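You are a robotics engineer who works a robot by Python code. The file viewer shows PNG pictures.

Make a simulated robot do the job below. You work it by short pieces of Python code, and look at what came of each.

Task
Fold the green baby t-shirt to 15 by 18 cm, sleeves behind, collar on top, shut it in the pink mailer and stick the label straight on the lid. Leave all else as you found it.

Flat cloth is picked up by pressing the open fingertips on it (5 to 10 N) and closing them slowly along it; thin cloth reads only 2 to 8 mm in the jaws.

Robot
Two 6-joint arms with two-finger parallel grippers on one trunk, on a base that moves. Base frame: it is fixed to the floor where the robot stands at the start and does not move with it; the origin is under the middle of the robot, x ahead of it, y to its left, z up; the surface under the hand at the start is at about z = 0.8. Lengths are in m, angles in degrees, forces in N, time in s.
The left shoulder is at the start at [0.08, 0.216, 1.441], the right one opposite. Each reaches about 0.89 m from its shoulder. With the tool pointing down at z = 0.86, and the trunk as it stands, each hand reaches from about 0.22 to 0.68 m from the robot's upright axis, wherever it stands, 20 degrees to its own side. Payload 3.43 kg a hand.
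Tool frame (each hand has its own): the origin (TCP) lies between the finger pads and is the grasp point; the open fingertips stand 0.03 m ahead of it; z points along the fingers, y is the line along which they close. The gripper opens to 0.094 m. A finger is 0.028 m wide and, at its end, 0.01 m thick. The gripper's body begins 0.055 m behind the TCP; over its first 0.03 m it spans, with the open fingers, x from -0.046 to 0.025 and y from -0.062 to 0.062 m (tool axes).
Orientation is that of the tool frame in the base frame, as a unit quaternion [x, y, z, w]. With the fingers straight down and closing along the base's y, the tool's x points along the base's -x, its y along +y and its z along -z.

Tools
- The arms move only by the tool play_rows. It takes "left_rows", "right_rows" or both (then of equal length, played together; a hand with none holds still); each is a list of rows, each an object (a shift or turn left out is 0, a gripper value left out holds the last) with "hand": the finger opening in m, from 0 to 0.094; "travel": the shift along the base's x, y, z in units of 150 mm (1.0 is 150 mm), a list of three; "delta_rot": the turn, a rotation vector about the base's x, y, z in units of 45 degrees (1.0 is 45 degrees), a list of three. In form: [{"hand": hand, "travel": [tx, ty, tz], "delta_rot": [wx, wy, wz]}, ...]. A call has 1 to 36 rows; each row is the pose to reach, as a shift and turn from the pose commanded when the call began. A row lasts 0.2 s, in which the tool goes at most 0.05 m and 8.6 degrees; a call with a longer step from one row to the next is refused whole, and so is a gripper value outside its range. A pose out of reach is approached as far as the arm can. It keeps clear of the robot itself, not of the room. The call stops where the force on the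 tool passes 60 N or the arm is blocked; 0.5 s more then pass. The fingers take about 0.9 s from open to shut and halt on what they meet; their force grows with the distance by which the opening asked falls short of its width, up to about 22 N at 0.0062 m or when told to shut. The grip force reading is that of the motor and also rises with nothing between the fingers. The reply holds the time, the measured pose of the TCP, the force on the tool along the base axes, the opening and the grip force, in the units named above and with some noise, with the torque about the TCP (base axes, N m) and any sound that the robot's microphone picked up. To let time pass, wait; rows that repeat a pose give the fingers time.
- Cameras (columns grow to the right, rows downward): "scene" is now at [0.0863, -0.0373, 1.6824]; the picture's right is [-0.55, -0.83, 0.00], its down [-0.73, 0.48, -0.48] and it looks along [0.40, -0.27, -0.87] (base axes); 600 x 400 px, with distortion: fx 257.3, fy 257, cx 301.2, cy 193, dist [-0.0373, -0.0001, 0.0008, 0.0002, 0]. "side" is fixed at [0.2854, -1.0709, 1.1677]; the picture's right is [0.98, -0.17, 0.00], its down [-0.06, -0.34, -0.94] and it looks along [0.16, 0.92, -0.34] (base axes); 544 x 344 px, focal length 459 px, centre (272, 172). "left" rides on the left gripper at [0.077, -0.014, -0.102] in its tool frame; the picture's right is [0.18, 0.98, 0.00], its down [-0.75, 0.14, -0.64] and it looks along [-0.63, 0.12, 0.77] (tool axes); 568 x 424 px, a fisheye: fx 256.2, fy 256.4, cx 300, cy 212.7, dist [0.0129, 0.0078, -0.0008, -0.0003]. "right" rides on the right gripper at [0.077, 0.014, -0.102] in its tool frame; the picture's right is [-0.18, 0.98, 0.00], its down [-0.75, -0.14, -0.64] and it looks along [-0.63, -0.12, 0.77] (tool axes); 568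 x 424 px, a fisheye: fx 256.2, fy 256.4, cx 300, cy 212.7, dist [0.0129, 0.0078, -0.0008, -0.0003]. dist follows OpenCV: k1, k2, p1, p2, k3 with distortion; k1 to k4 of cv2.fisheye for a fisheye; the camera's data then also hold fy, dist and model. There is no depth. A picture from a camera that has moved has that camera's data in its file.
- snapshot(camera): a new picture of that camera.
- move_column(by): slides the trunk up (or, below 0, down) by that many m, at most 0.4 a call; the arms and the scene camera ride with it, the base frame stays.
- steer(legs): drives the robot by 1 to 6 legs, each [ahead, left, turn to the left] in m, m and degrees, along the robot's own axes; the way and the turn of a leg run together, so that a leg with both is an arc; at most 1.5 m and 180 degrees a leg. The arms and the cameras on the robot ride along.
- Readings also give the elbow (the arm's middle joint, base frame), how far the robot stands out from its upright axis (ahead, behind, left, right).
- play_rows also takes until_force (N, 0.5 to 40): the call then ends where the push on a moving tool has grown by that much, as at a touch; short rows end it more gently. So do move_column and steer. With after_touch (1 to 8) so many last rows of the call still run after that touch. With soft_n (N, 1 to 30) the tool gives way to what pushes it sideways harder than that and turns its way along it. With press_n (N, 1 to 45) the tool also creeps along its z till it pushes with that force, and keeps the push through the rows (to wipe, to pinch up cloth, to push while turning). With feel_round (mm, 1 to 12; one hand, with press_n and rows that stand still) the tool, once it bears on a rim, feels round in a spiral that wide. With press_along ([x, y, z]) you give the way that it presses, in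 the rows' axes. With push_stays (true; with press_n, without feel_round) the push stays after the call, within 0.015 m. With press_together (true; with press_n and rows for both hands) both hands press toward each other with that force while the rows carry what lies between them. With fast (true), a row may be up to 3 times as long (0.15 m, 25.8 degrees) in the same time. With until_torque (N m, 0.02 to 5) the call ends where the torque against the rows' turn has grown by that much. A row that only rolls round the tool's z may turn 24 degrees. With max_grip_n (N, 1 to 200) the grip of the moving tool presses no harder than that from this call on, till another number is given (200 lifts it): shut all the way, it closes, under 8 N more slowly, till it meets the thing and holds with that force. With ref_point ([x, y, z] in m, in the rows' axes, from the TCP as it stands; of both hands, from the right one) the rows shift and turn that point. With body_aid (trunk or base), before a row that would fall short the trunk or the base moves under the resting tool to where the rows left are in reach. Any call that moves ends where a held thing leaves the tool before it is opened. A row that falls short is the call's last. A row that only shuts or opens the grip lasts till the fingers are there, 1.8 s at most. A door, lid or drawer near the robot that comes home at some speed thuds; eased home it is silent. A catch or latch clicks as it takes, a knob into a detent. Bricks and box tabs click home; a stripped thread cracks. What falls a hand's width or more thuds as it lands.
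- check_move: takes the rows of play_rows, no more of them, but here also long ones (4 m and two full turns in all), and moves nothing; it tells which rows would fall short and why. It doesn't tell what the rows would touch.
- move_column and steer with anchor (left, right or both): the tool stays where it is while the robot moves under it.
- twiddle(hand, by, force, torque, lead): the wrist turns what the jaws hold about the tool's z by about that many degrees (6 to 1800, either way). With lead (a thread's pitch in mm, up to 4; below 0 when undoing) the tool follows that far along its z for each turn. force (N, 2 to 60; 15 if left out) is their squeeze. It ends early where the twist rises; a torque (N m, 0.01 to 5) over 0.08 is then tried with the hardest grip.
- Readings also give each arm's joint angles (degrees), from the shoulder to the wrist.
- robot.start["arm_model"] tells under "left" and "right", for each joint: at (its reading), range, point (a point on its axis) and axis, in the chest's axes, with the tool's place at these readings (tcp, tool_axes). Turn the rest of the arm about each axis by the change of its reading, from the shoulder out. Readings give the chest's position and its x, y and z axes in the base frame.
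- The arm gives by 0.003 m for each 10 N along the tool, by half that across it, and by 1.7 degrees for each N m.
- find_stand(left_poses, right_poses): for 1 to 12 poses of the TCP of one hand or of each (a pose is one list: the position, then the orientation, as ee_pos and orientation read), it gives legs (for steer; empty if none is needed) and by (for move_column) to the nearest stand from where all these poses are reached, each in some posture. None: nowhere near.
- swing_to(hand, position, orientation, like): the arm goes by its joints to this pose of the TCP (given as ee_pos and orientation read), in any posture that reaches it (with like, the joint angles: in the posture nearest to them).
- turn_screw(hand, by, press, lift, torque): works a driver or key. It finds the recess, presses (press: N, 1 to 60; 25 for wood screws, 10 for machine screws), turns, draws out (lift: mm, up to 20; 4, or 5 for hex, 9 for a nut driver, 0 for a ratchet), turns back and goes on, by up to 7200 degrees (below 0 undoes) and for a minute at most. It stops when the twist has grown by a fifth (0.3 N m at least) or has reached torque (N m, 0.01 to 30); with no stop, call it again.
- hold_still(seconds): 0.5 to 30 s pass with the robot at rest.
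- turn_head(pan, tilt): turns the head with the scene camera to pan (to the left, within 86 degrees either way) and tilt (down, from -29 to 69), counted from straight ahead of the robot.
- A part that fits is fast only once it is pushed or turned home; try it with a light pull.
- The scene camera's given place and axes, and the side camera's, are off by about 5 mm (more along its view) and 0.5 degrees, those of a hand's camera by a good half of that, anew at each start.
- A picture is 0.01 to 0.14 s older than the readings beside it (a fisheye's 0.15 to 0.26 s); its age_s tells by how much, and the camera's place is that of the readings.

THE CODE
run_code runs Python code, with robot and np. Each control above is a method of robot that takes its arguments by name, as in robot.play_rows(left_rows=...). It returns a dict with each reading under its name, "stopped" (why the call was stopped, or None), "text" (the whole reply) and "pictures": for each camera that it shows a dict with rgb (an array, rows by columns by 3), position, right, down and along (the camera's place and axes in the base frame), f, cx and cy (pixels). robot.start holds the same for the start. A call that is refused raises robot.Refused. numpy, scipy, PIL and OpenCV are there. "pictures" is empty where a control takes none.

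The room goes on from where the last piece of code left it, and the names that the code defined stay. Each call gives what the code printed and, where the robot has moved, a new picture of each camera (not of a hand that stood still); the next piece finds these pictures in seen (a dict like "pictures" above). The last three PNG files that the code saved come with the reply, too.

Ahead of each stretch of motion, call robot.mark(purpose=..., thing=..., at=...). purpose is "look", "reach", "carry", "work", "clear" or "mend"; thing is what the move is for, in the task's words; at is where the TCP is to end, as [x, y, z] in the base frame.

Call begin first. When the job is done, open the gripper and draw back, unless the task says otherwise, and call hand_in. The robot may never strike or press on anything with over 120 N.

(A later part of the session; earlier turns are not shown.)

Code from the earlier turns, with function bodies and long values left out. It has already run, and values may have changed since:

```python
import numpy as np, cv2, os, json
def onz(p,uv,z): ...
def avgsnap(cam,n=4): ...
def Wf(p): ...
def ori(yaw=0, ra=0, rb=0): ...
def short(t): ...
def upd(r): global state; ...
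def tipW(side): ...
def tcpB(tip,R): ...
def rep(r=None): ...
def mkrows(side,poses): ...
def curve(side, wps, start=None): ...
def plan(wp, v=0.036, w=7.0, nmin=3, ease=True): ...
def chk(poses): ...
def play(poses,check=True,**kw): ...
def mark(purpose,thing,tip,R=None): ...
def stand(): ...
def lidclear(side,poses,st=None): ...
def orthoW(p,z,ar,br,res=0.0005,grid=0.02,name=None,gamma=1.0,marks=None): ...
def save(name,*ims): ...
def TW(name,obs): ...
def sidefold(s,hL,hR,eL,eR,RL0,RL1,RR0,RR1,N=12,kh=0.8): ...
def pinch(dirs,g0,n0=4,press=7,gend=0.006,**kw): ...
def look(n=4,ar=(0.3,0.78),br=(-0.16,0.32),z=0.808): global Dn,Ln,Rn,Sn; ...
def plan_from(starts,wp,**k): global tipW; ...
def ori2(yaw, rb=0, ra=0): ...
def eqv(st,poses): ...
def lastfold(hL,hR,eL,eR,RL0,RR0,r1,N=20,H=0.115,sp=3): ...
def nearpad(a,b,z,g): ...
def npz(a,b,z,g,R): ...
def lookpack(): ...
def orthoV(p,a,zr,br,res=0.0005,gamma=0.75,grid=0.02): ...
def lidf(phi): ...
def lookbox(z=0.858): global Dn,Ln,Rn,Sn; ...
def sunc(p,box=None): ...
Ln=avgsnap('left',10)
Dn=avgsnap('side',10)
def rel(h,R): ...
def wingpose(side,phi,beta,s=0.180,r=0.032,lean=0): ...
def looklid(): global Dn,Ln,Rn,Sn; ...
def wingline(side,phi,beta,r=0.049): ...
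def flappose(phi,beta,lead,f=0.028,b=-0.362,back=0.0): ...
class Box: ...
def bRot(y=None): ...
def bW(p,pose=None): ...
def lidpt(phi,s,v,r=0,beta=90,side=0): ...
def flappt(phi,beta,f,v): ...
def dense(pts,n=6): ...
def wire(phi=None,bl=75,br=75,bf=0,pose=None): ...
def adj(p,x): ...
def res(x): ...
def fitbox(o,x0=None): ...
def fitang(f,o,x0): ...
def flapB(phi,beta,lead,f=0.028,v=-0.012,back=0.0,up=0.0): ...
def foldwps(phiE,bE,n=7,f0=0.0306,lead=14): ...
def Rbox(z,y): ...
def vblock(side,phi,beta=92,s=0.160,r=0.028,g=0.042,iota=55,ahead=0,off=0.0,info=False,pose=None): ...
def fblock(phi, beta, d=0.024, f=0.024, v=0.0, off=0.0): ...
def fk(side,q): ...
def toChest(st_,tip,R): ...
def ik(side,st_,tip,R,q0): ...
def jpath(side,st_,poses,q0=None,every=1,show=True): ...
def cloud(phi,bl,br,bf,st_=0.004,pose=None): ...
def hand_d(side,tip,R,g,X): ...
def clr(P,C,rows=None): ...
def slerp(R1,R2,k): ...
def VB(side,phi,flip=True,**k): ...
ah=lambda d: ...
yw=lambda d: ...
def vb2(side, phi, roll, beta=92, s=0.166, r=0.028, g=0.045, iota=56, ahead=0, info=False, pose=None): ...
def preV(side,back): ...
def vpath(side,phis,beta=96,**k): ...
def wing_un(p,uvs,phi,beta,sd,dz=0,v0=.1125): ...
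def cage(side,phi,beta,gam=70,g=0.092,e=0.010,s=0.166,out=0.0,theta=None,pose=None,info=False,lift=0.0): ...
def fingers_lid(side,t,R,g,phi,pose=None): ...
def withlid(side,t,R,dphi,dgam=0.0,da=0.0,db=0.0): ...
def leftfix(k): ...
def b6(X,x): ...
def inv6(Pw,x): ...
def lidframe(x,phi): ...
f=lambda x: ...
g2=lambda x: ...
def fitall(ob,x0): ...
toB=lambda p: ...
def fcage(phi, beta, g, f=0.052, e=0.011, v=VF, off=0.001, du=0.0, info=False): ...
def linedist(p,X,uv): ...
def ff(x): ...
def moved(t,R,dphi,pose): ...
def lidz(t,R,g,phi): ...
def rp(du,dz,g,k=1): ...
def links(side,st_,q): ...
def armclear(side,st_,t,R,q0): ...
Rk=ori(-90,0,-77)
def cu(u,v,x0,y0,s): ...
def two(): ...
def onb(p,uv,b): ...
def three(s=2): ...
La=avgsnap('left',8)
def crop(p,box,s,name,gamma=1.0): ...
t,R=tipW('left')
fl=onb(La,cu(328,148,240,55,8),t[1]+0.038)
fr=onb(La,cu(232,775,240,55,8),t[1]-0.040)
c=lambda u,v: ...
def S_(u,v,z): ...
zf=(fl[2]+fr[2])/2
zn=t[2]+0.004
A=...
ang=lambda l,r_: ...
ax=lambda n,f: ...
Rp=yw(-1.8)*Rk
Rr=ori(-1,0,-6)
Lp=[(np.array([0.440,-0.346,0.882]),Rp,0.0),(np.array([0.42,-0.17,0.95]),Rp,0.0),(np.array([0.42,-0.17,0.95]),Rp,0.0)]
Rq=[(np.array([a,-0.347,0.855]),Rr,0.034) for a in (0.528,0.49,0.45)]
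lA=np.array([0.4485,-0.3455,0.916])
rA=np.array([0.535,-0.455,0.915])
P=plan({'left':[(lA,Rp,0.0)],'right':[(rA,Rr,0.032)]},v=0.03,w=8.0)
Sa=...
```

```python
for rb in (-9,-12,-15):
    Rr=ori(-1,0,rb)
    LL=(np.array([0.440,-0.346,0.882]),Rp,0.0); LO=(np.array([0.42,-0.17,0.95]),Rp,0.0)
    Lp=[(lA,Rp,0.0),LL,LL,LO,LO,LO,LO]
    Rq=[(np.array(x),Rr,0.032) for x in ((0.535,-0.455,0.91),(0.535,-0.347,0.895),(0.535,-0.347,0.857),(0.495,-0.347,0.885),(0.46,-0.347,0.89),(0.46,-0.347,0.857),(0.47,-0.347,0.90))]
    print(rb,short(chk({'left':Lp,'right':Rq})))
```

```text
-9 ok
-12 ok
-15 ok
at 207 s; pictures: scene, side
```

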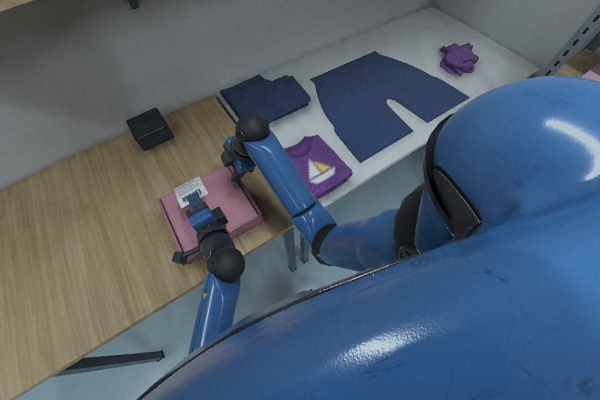

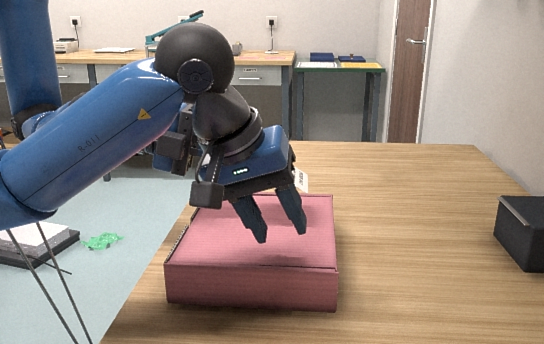

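```python
Rr=ori(-1,0,-9)
rA=np.array([0.535,-0.450,0.908])
P=plan({'left':[(lA,Rp,0.0)],'right':[(rA,Rr,0.032)]},v=0.03,w=8.0)
print(len(P['left']),short(chk(P)))
if short(chk(P))=='ok':
    mark('carry','label',lA,Rp)
    r=play(P)
    looklid(); Sa=avgsnap('scene',8); Ra=avgsnap('right',6)
    crop(Sa,(150,155,280,275),8,'s.png',0.8)
    crop(Ln,(180,20,380,220),5,'l.png')
    crop(Dn,(150,150,350,320),5,'d.png')
```

```text
13 ok
stopped: None | clock 210.3 | ["left joints allow a turn about the tool's z of: [140.0, -190.0]", "right joints allow a turn about the tool's z of: [150.0, -180.0]"]
  left tip [ 0.4498 -0.3453  0.9158] z [ 0.97 -0.03 -0.22] gap 0.0003 gripF 21.8 F [-0.4  2.7  1.7]
  right tip [ 0.5359 -0.4502  0.9076] z [ 0.16 -0.   -0.99] gap 0.0318 gripF 0.1 F [-0.5 -0.5 -0.6]
at 210 s; pictures: scene, right, left, side, s.png, l.png, d.png
```

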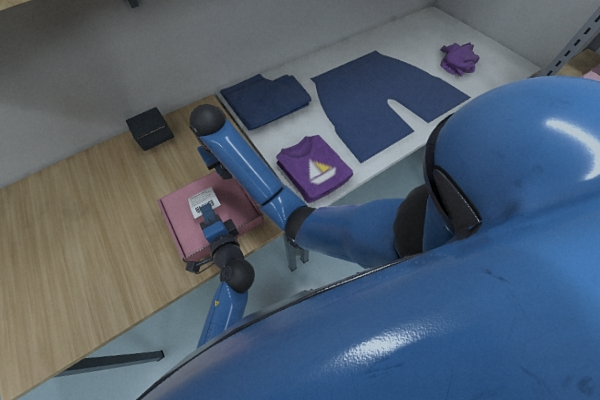

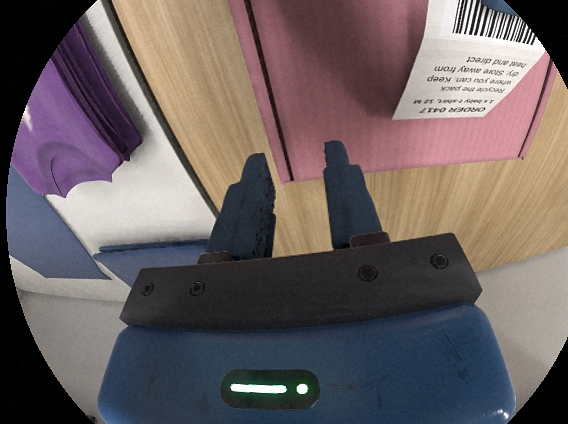

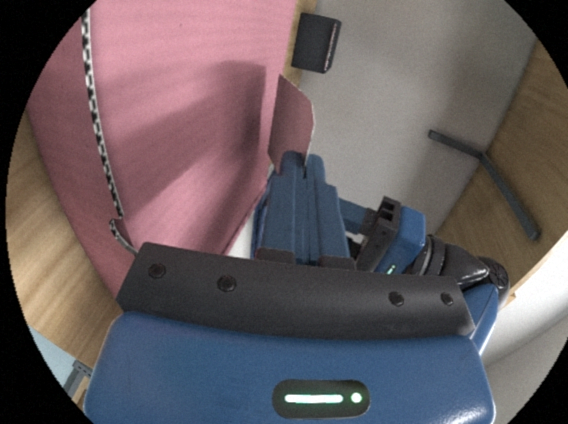

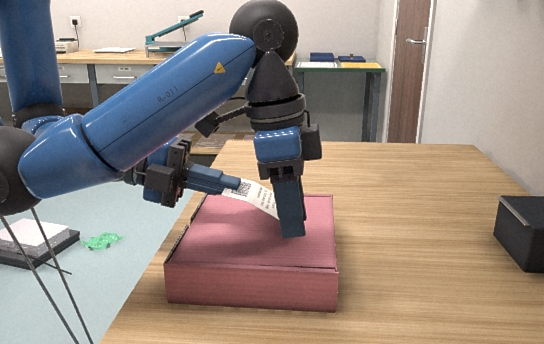

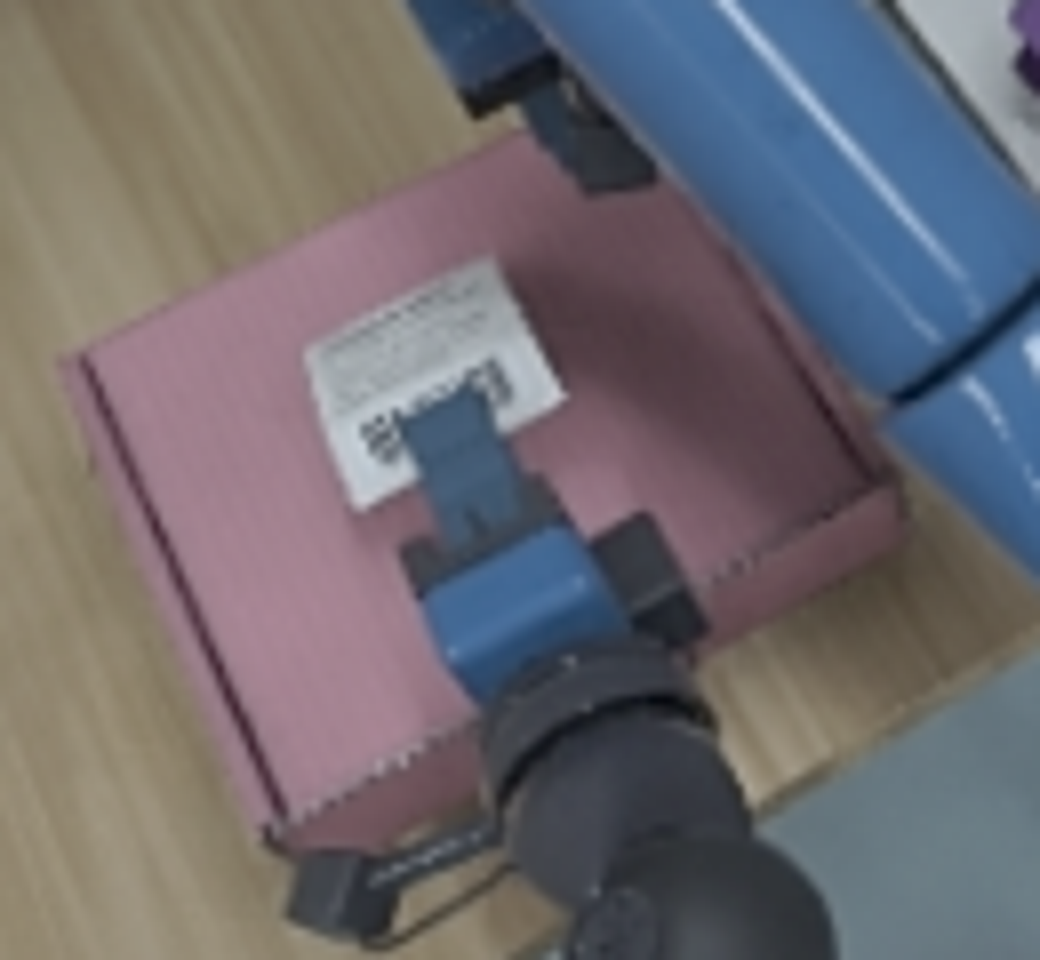

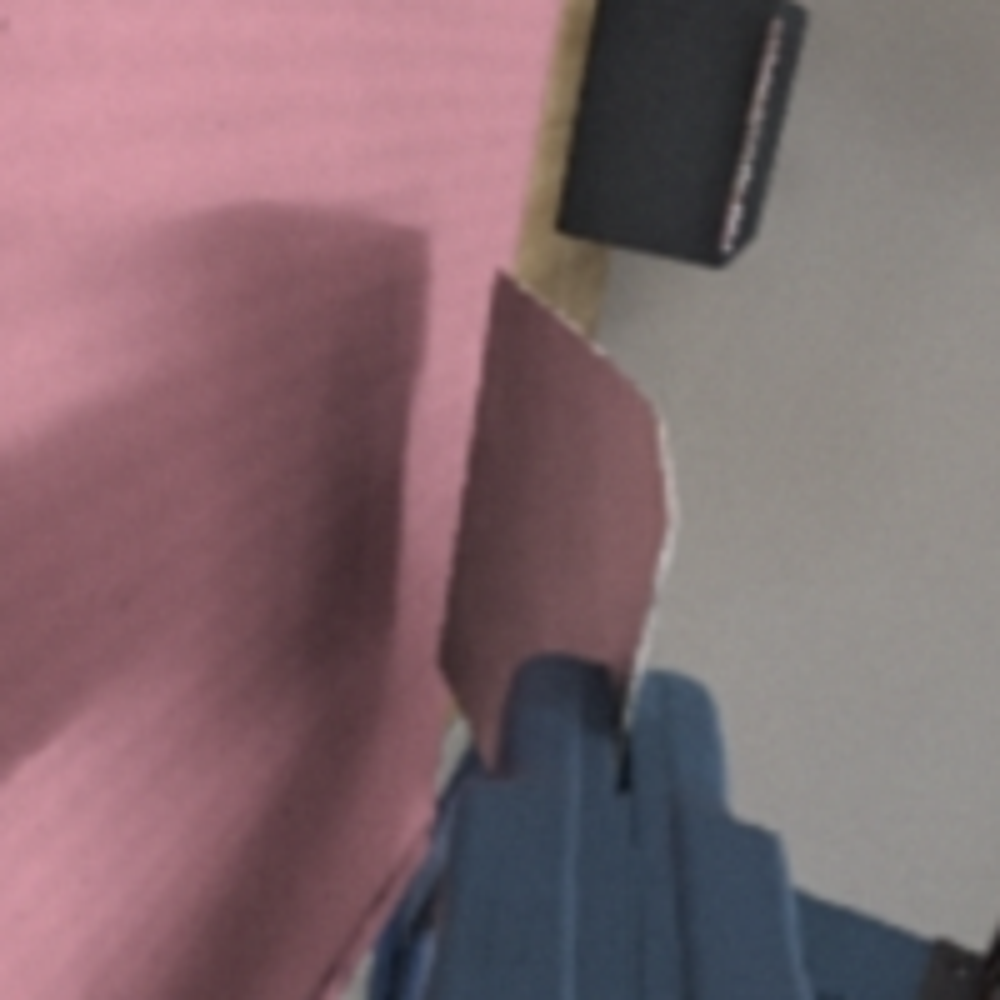

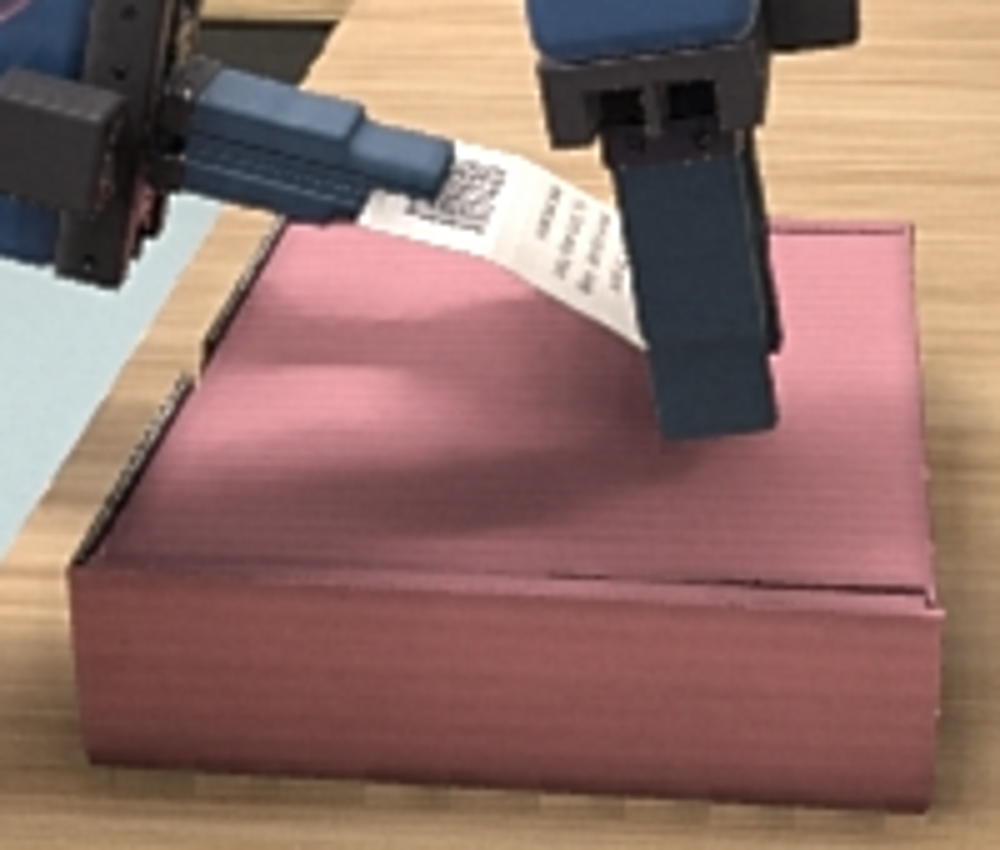

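```python
crop(Ra,(260,0,568,200),4,'r.png')
orthoW(Ra,0.861,(0.46,0.62),(-0.49,-0.21),res=0.00025,grid=0.02,name='o.png')
crop(Ra,(380,90,510,140),8,'r2.png')
```

```text
at 210 s; pictures: r.png, o.png, r2.png
```

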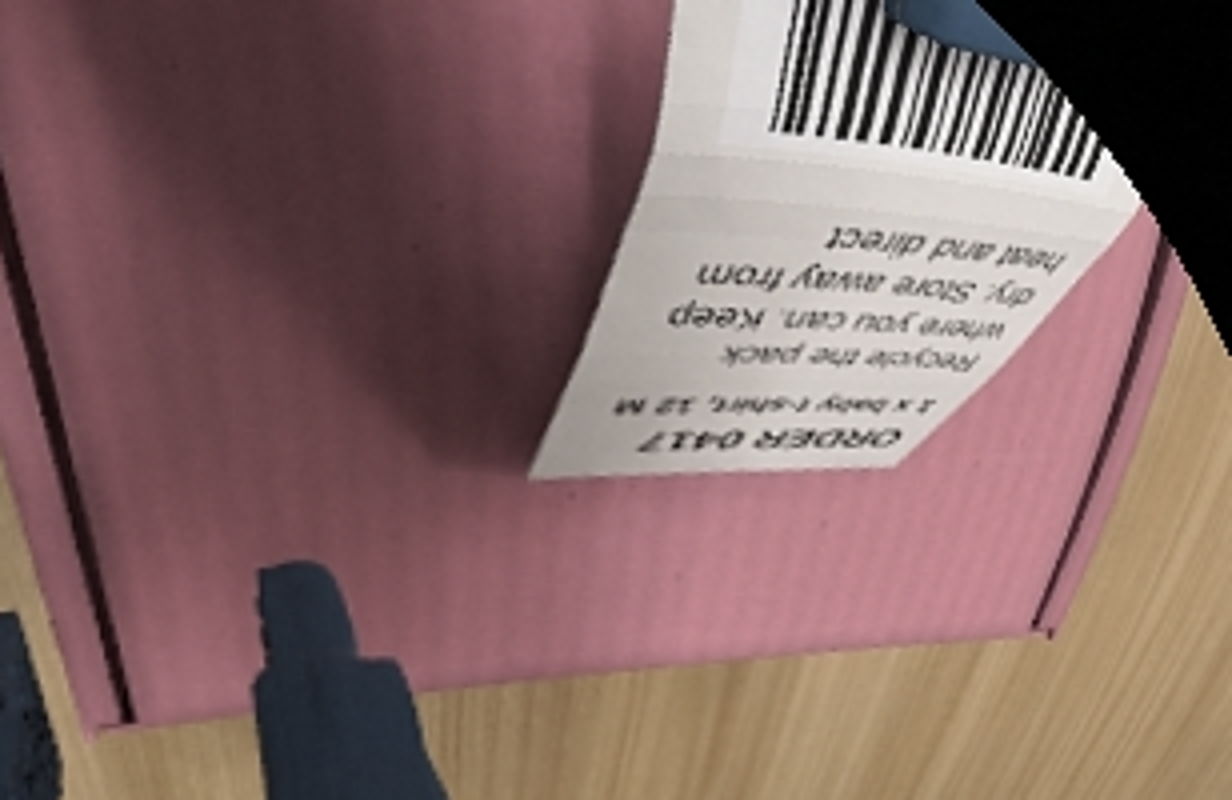

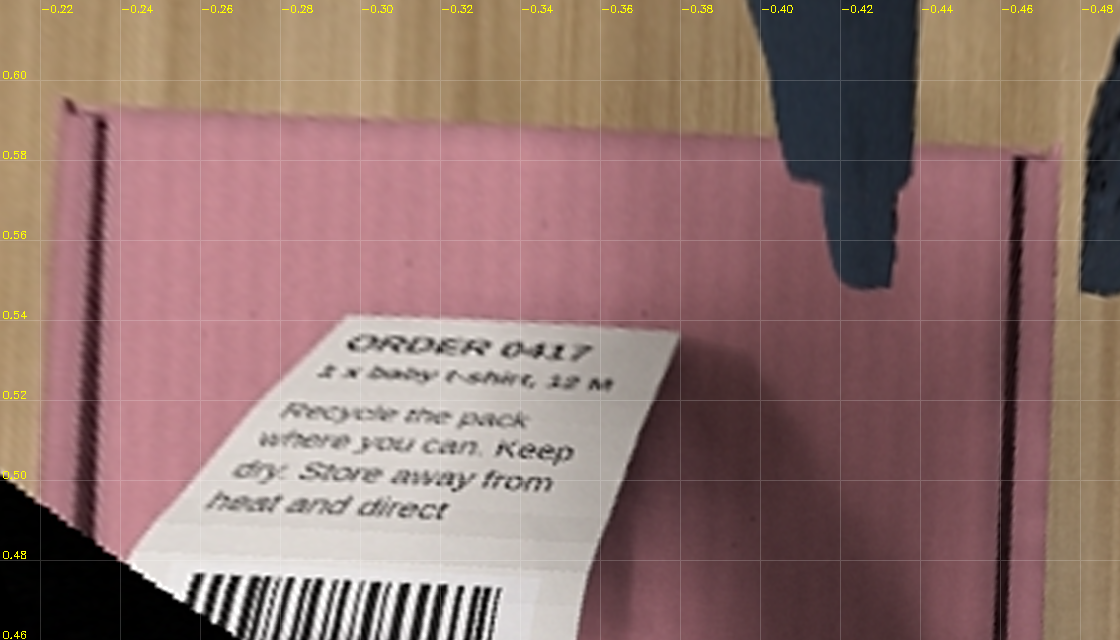

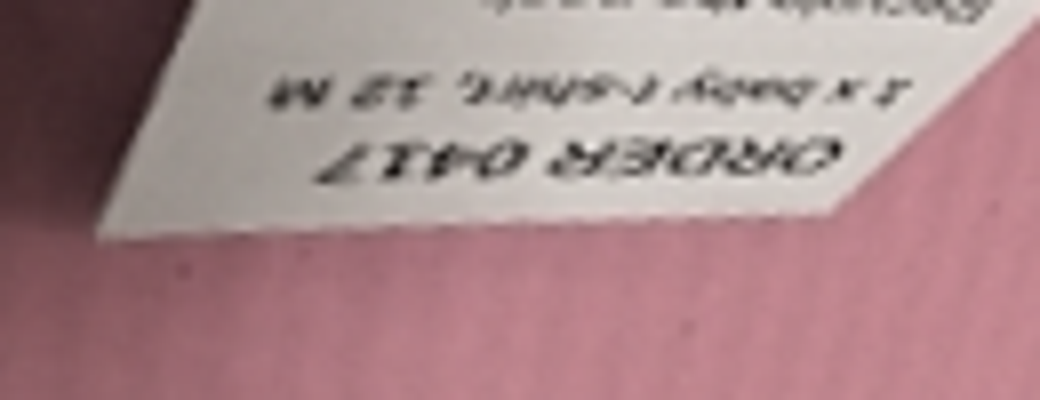

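```python
Rp=yw(-1.5)*Rk
l1=np.array([0.4525,-0.3485,0.907]); l2=np.array([0.4465,-0.3485,0.894]); l3=np.array([0.4435,-0.3485,0.8825])
r1=np.array([0.537,-0.385,0.905]); r2=np.array([0.537,-0.351,0.892]); r3=np.array([0.537,-0.3505,0.876])
P=plan({'left':[(l1,Rp,0.0),(l2,Rp,0.0),(l3,Rp,0.0)],'right':[(r1,Rr,0.032),(r2,Rr,0.032),(r3,Rr,0.032)]},v=0.014)
print(len(P['left']),short(chk(P)))
for a_,b_ in zip(P['left'],P['right']): print(a_[0].round(3),b_[0].round(3))
if short(chk(P))=='ok':
    mark('carry','label',l3,Rp)
    r=play(P)
    looklid(); Ra=avgsnap('right',6)
    orthoW(Ra,0.861,(0.44,0.62),(-0.49,-0.21),res=0.00025,grid=0.02,name='o.png')
    crop(Ln,(180,20,380,220),5,'l.png')
    crop(Dn,(150,150,350,320),5,'d.png')
```

```text
10 ok
[ 0.45  -0.346  0.916] [ 0.536 -0.444  0.908]
[ 0.452 -0.347  0.915] [ 0.536 -0.43   0.907]
[ 0.452 -0.348  0.913] [ 0.537 -0.417  0.907]
[ 0.452 -0.348  0.911] [ 0.537 -0.404  0.906]
[ 0.452 -0.348  0.908] [ 0.537 -0.391  0.905]
[ 0.452 -0.348  0.905] [ 0.537 -0.378  0.904]
[ 0.45  -0.348  0.901] [ 0.537 -0.362  0.9  ]
[ 0.447 -0.348  0.896] [ 0.537 -0.352  0.894]
[ 0.445 -0.348  0.888] [ 0.537 -0.351  0.884]
[ 0.444 -0.348  0.882] [ 0.537 -0.35   0.876]
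stopped: None | clock 212.8 | ["left joints allow a turn about the tool's z of: [120.0, -190.0]", "right joints allow a turn about the tool's z of: [140.0, -190.0]"]
  left tip [ 0.4434 -0.3487  0.8822] z [ 0.97 -0.02 -0.22] gap 0.0003 gripF 22.2 F [-2.2  2.6  1.1]
  right tip [ 0.5374 -0.3501  0.8759] z [ 0.15  0.   -0.99] gap 0.0318 gripF 0.2 F [ 0.6 -0.   1.1]
at 213 s; pictures: scene, right, left, side, o.png, l.png, d.png
```

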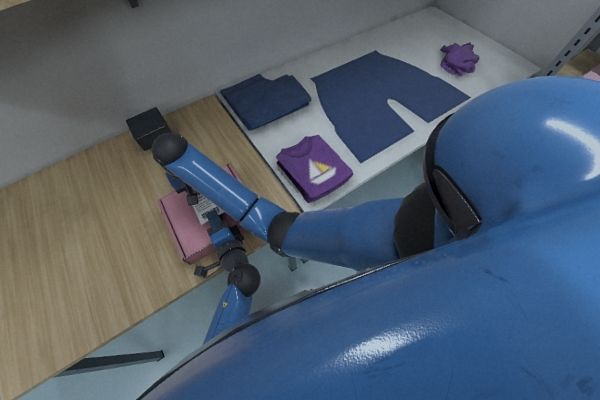

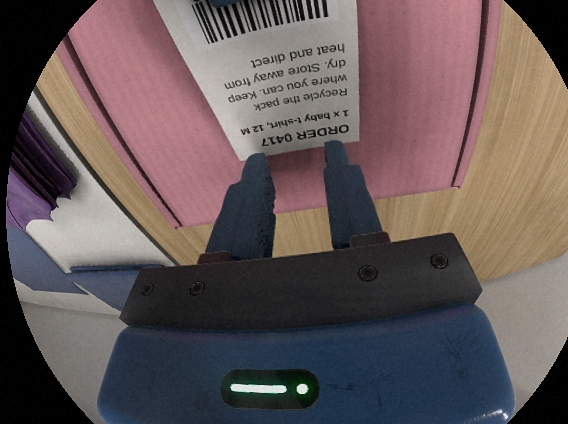

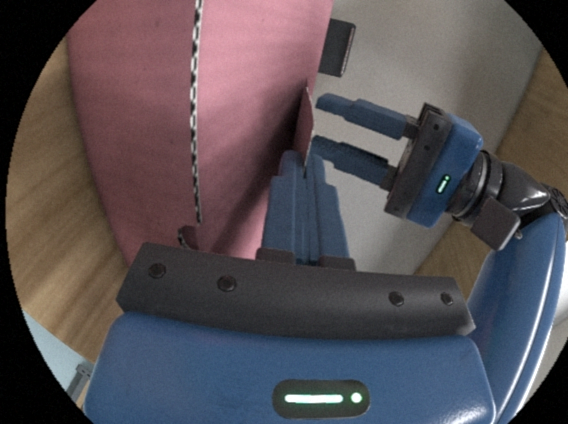

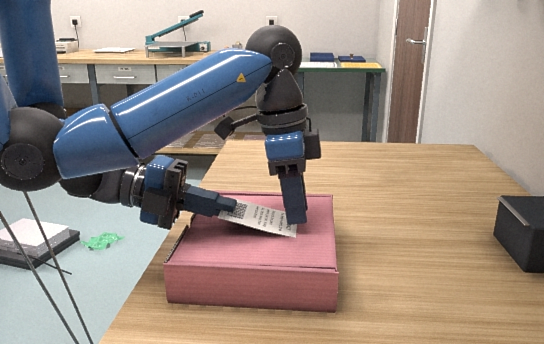

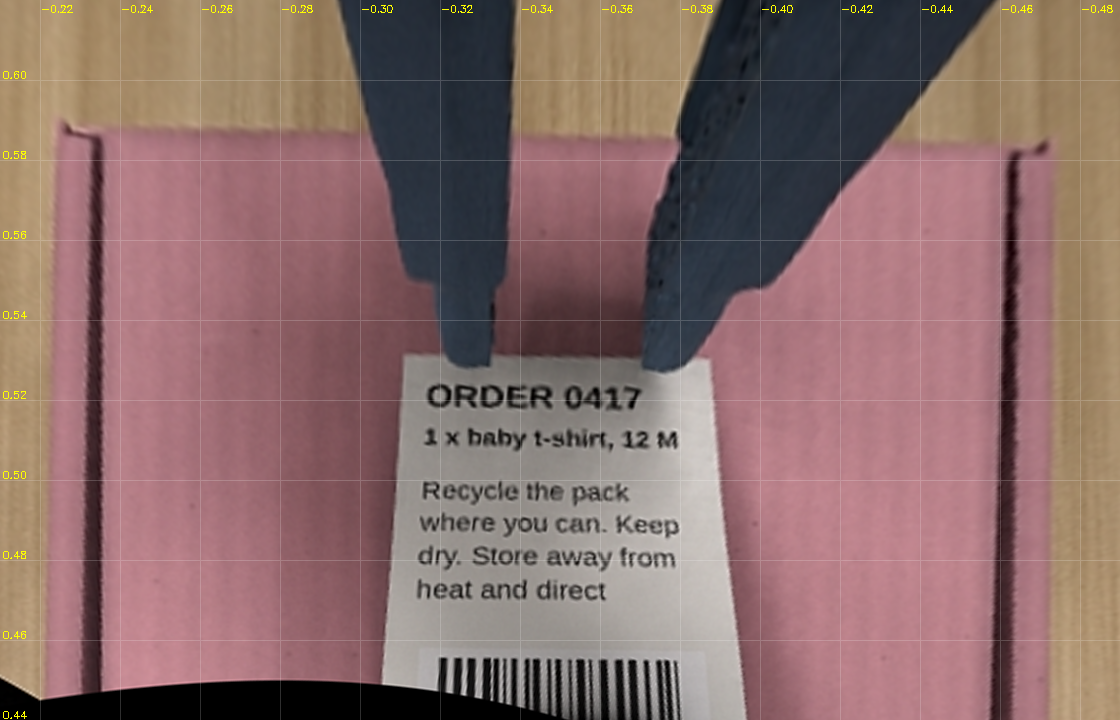

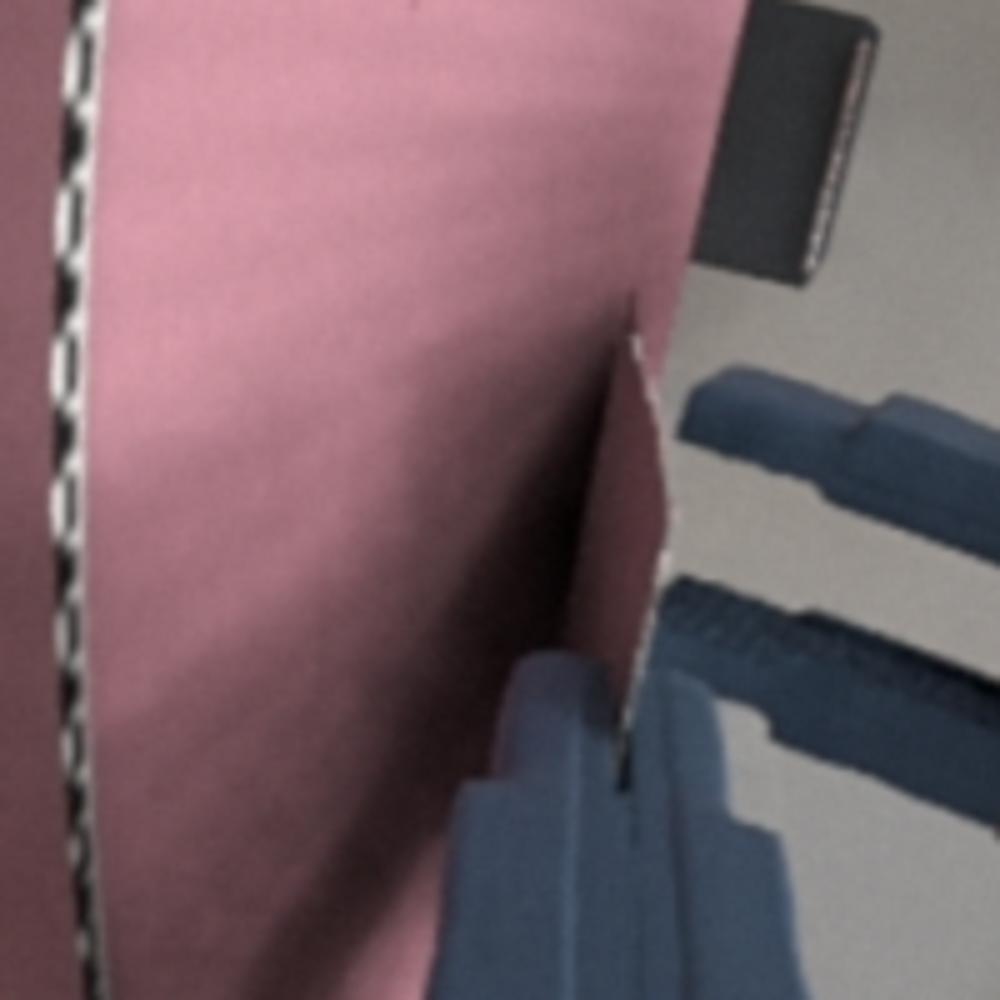

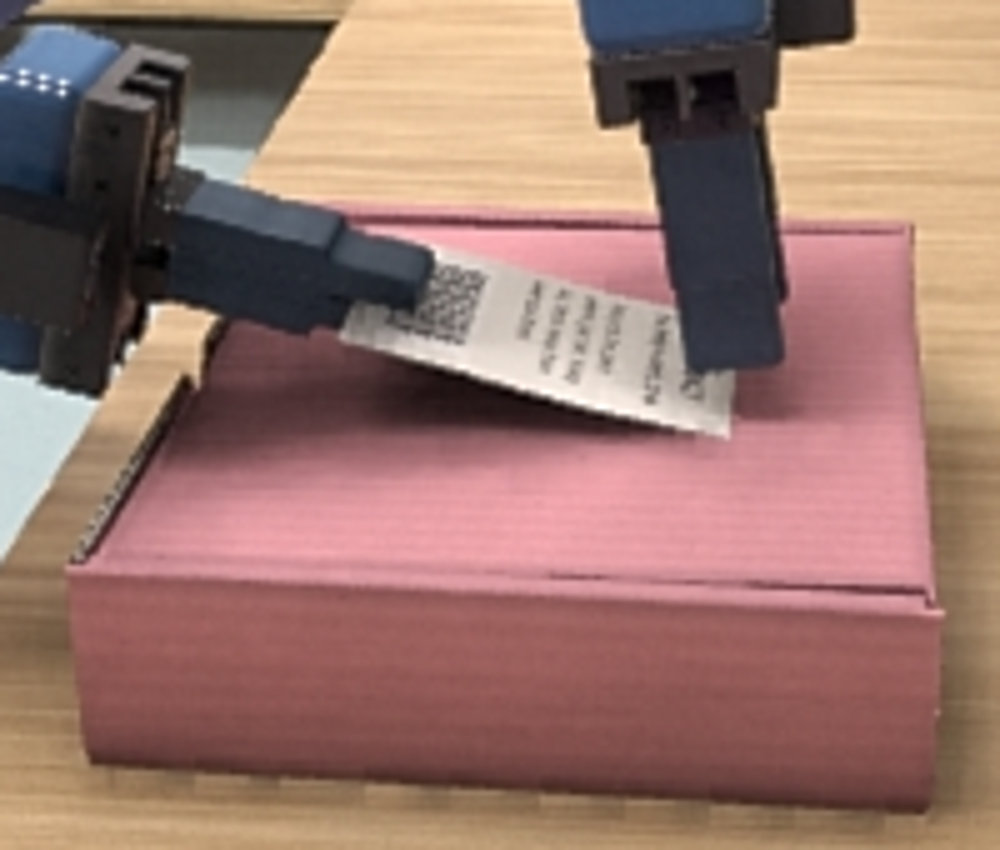

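```python
t,R=tipW('right')
p1=t+np.array([-0.0045,0.001,-0.006])
P={'right':[(p1,R,0.032)]*7}
mark('work','label',np.array([p1[0],p1[1],0.861]),Rr)
r=play(P,press_n=8,press_along=[0,0,-1],push_stays=True)
looklid(); Ra=avgsnap('right',6)
orthoW(Ra,0.861,(0.42,0.62),(-0.49,-0.21),res=0.00025,grid=0.02,name='o.png')
crop(Ln,(180,20,380,220),5,'l.png')
crop(Dn,(150,150,350,320),5,'d.png')
```

```text
stopped: None | clock 214.4 | ["right joints allow a turn about the tool's z of: [140.0, -190.0]"]
  left tip [ 0.4441 -0.3488  0.882 ] z [ 0.97 -0.02 -0.22] gap 0.0003 gripF 21.5 F [0.  2.3 0.1]
  right tip [ 0.5323 -0.349   0.8624] z [ 0.15  0.   -0.99] gap 0.0322 gripF 0.2 F [ 0.5 -0.7  7.3]
at 214 s; pictures: scene, right, side, o.png, l.png, d.png
```

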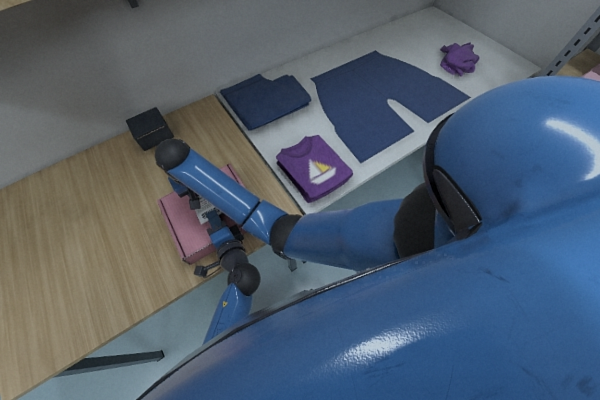

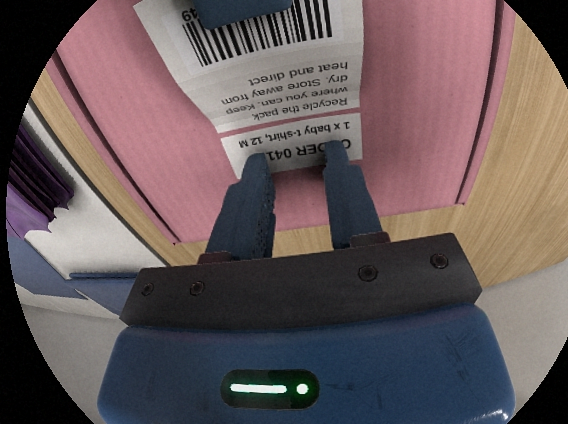

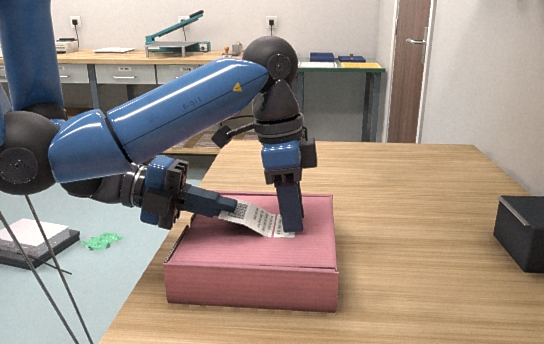

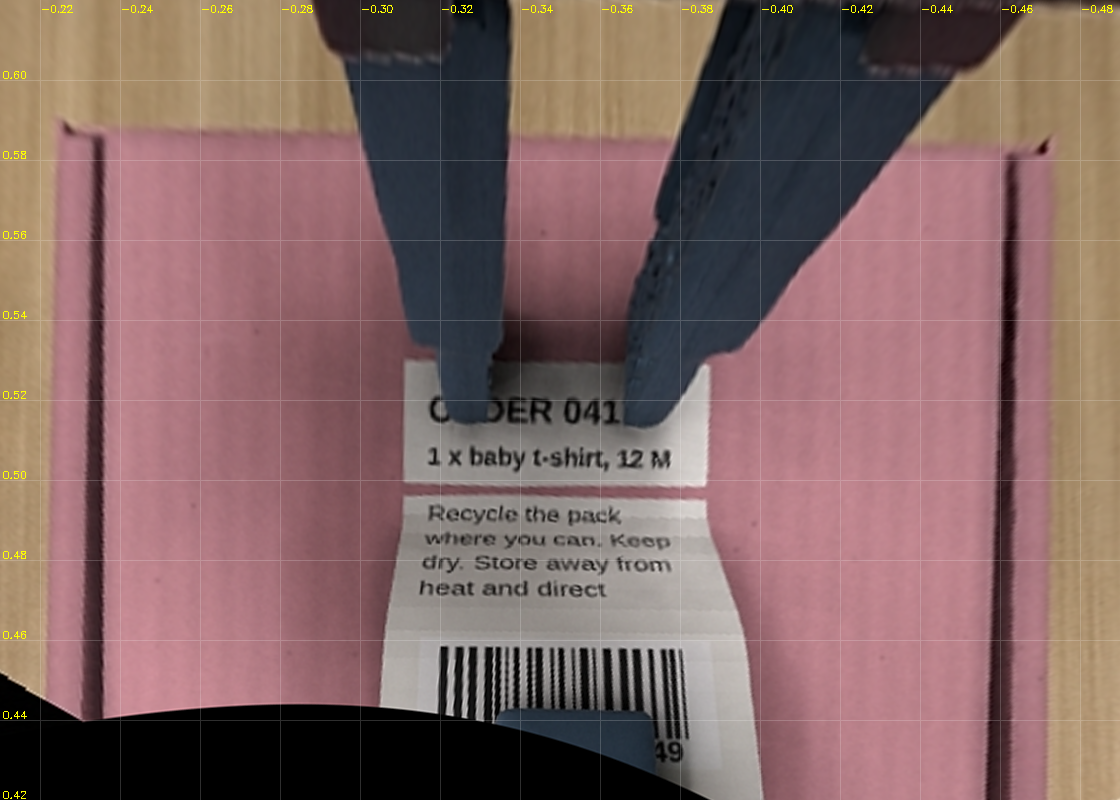

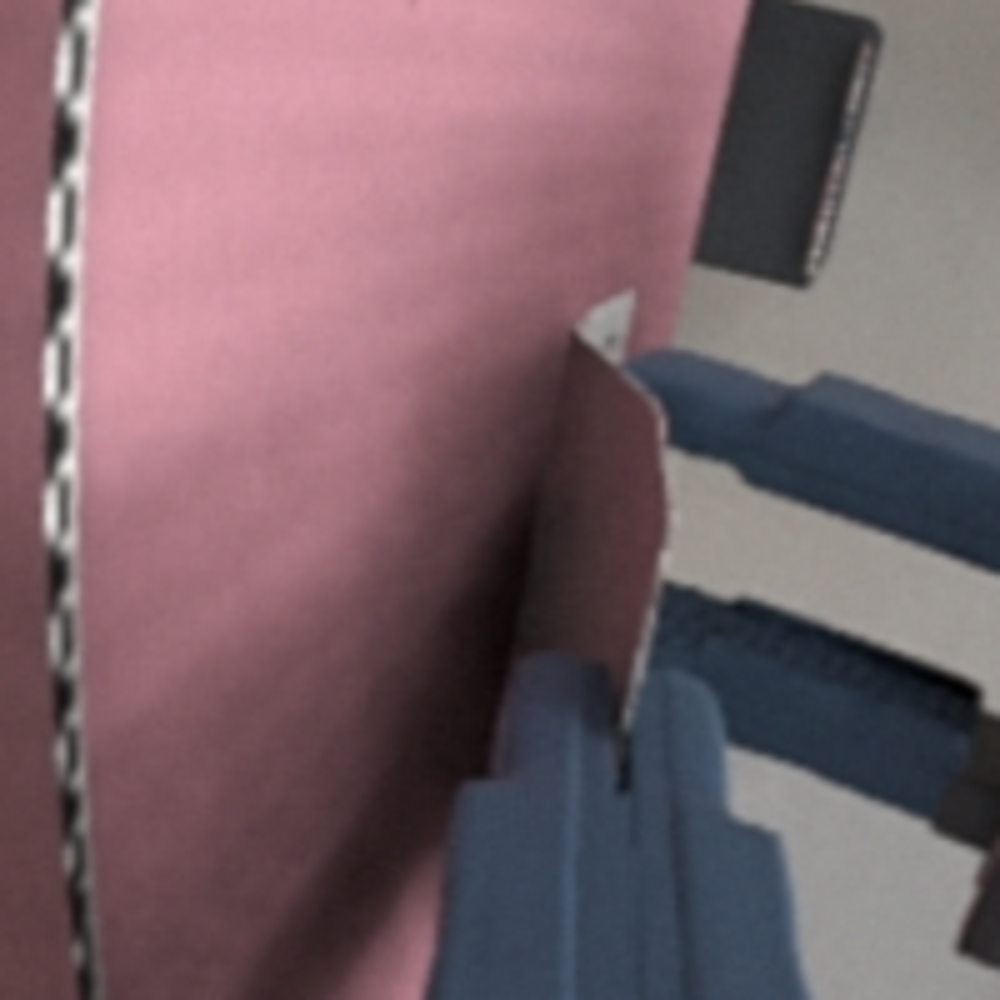

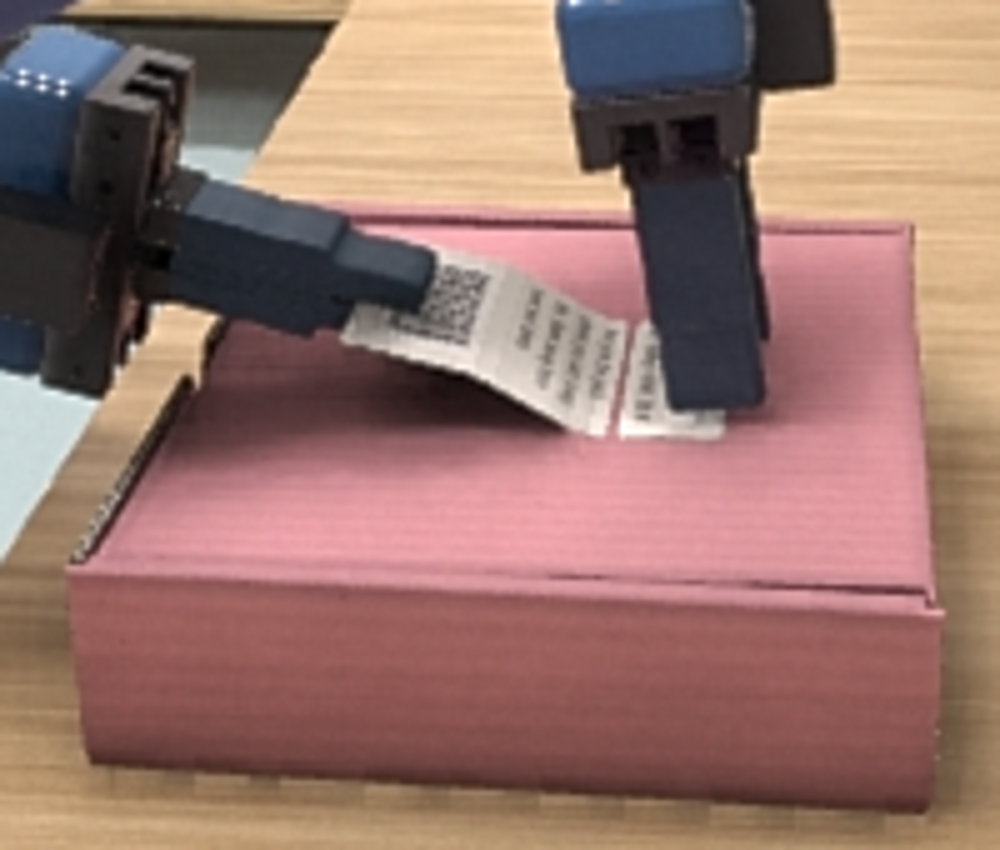

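```python
t,R=tipW('left')
q1=t+np.array([-0.034,0.001,0.005])
P={'left':[(t,R,0.010)]+plan({'left':[(q1,R,0.010)]},v=0.009)['left']}
P['left']=[(a_,b_,0.010) for a_,b_,_ in P['left']]
print(len(P['left']),short(chk(P)))
mark('clear','label',q1,R)
r=play(P)
looklid(); Ra=avgsnap('right',6)
orthoW(Ra,0.861,(0.40,0.62),(-0.49,-0.21),res=0.00025,grid=0.02,name='o.png')
crop(Ln,(180,20,380,220),5,'l.png')
crop(Dn,(150,150,350,320),5,'d.png')
```

```text
7 ok
stopped: None | clock 216.6 | ["left joints allow a turn about the tool's z of: [120.0, -180.0]"]
  left tip [ 0.4091 -0.3474  0.8873] z [ 0.97 -0.02 -0.22] gap 0.0105 gripF 0.1 F [-0.9  2.7  0.4]
  right tip [ 0.5322 -0.3489  0.8624] z [ 0.15  0.   -0.99] gap 0.0322 gripF 0.8 F [ 1.  -0.9  8.5]
at 217 s; pictures: scene, left, side, o.png, l.png, d.png
```

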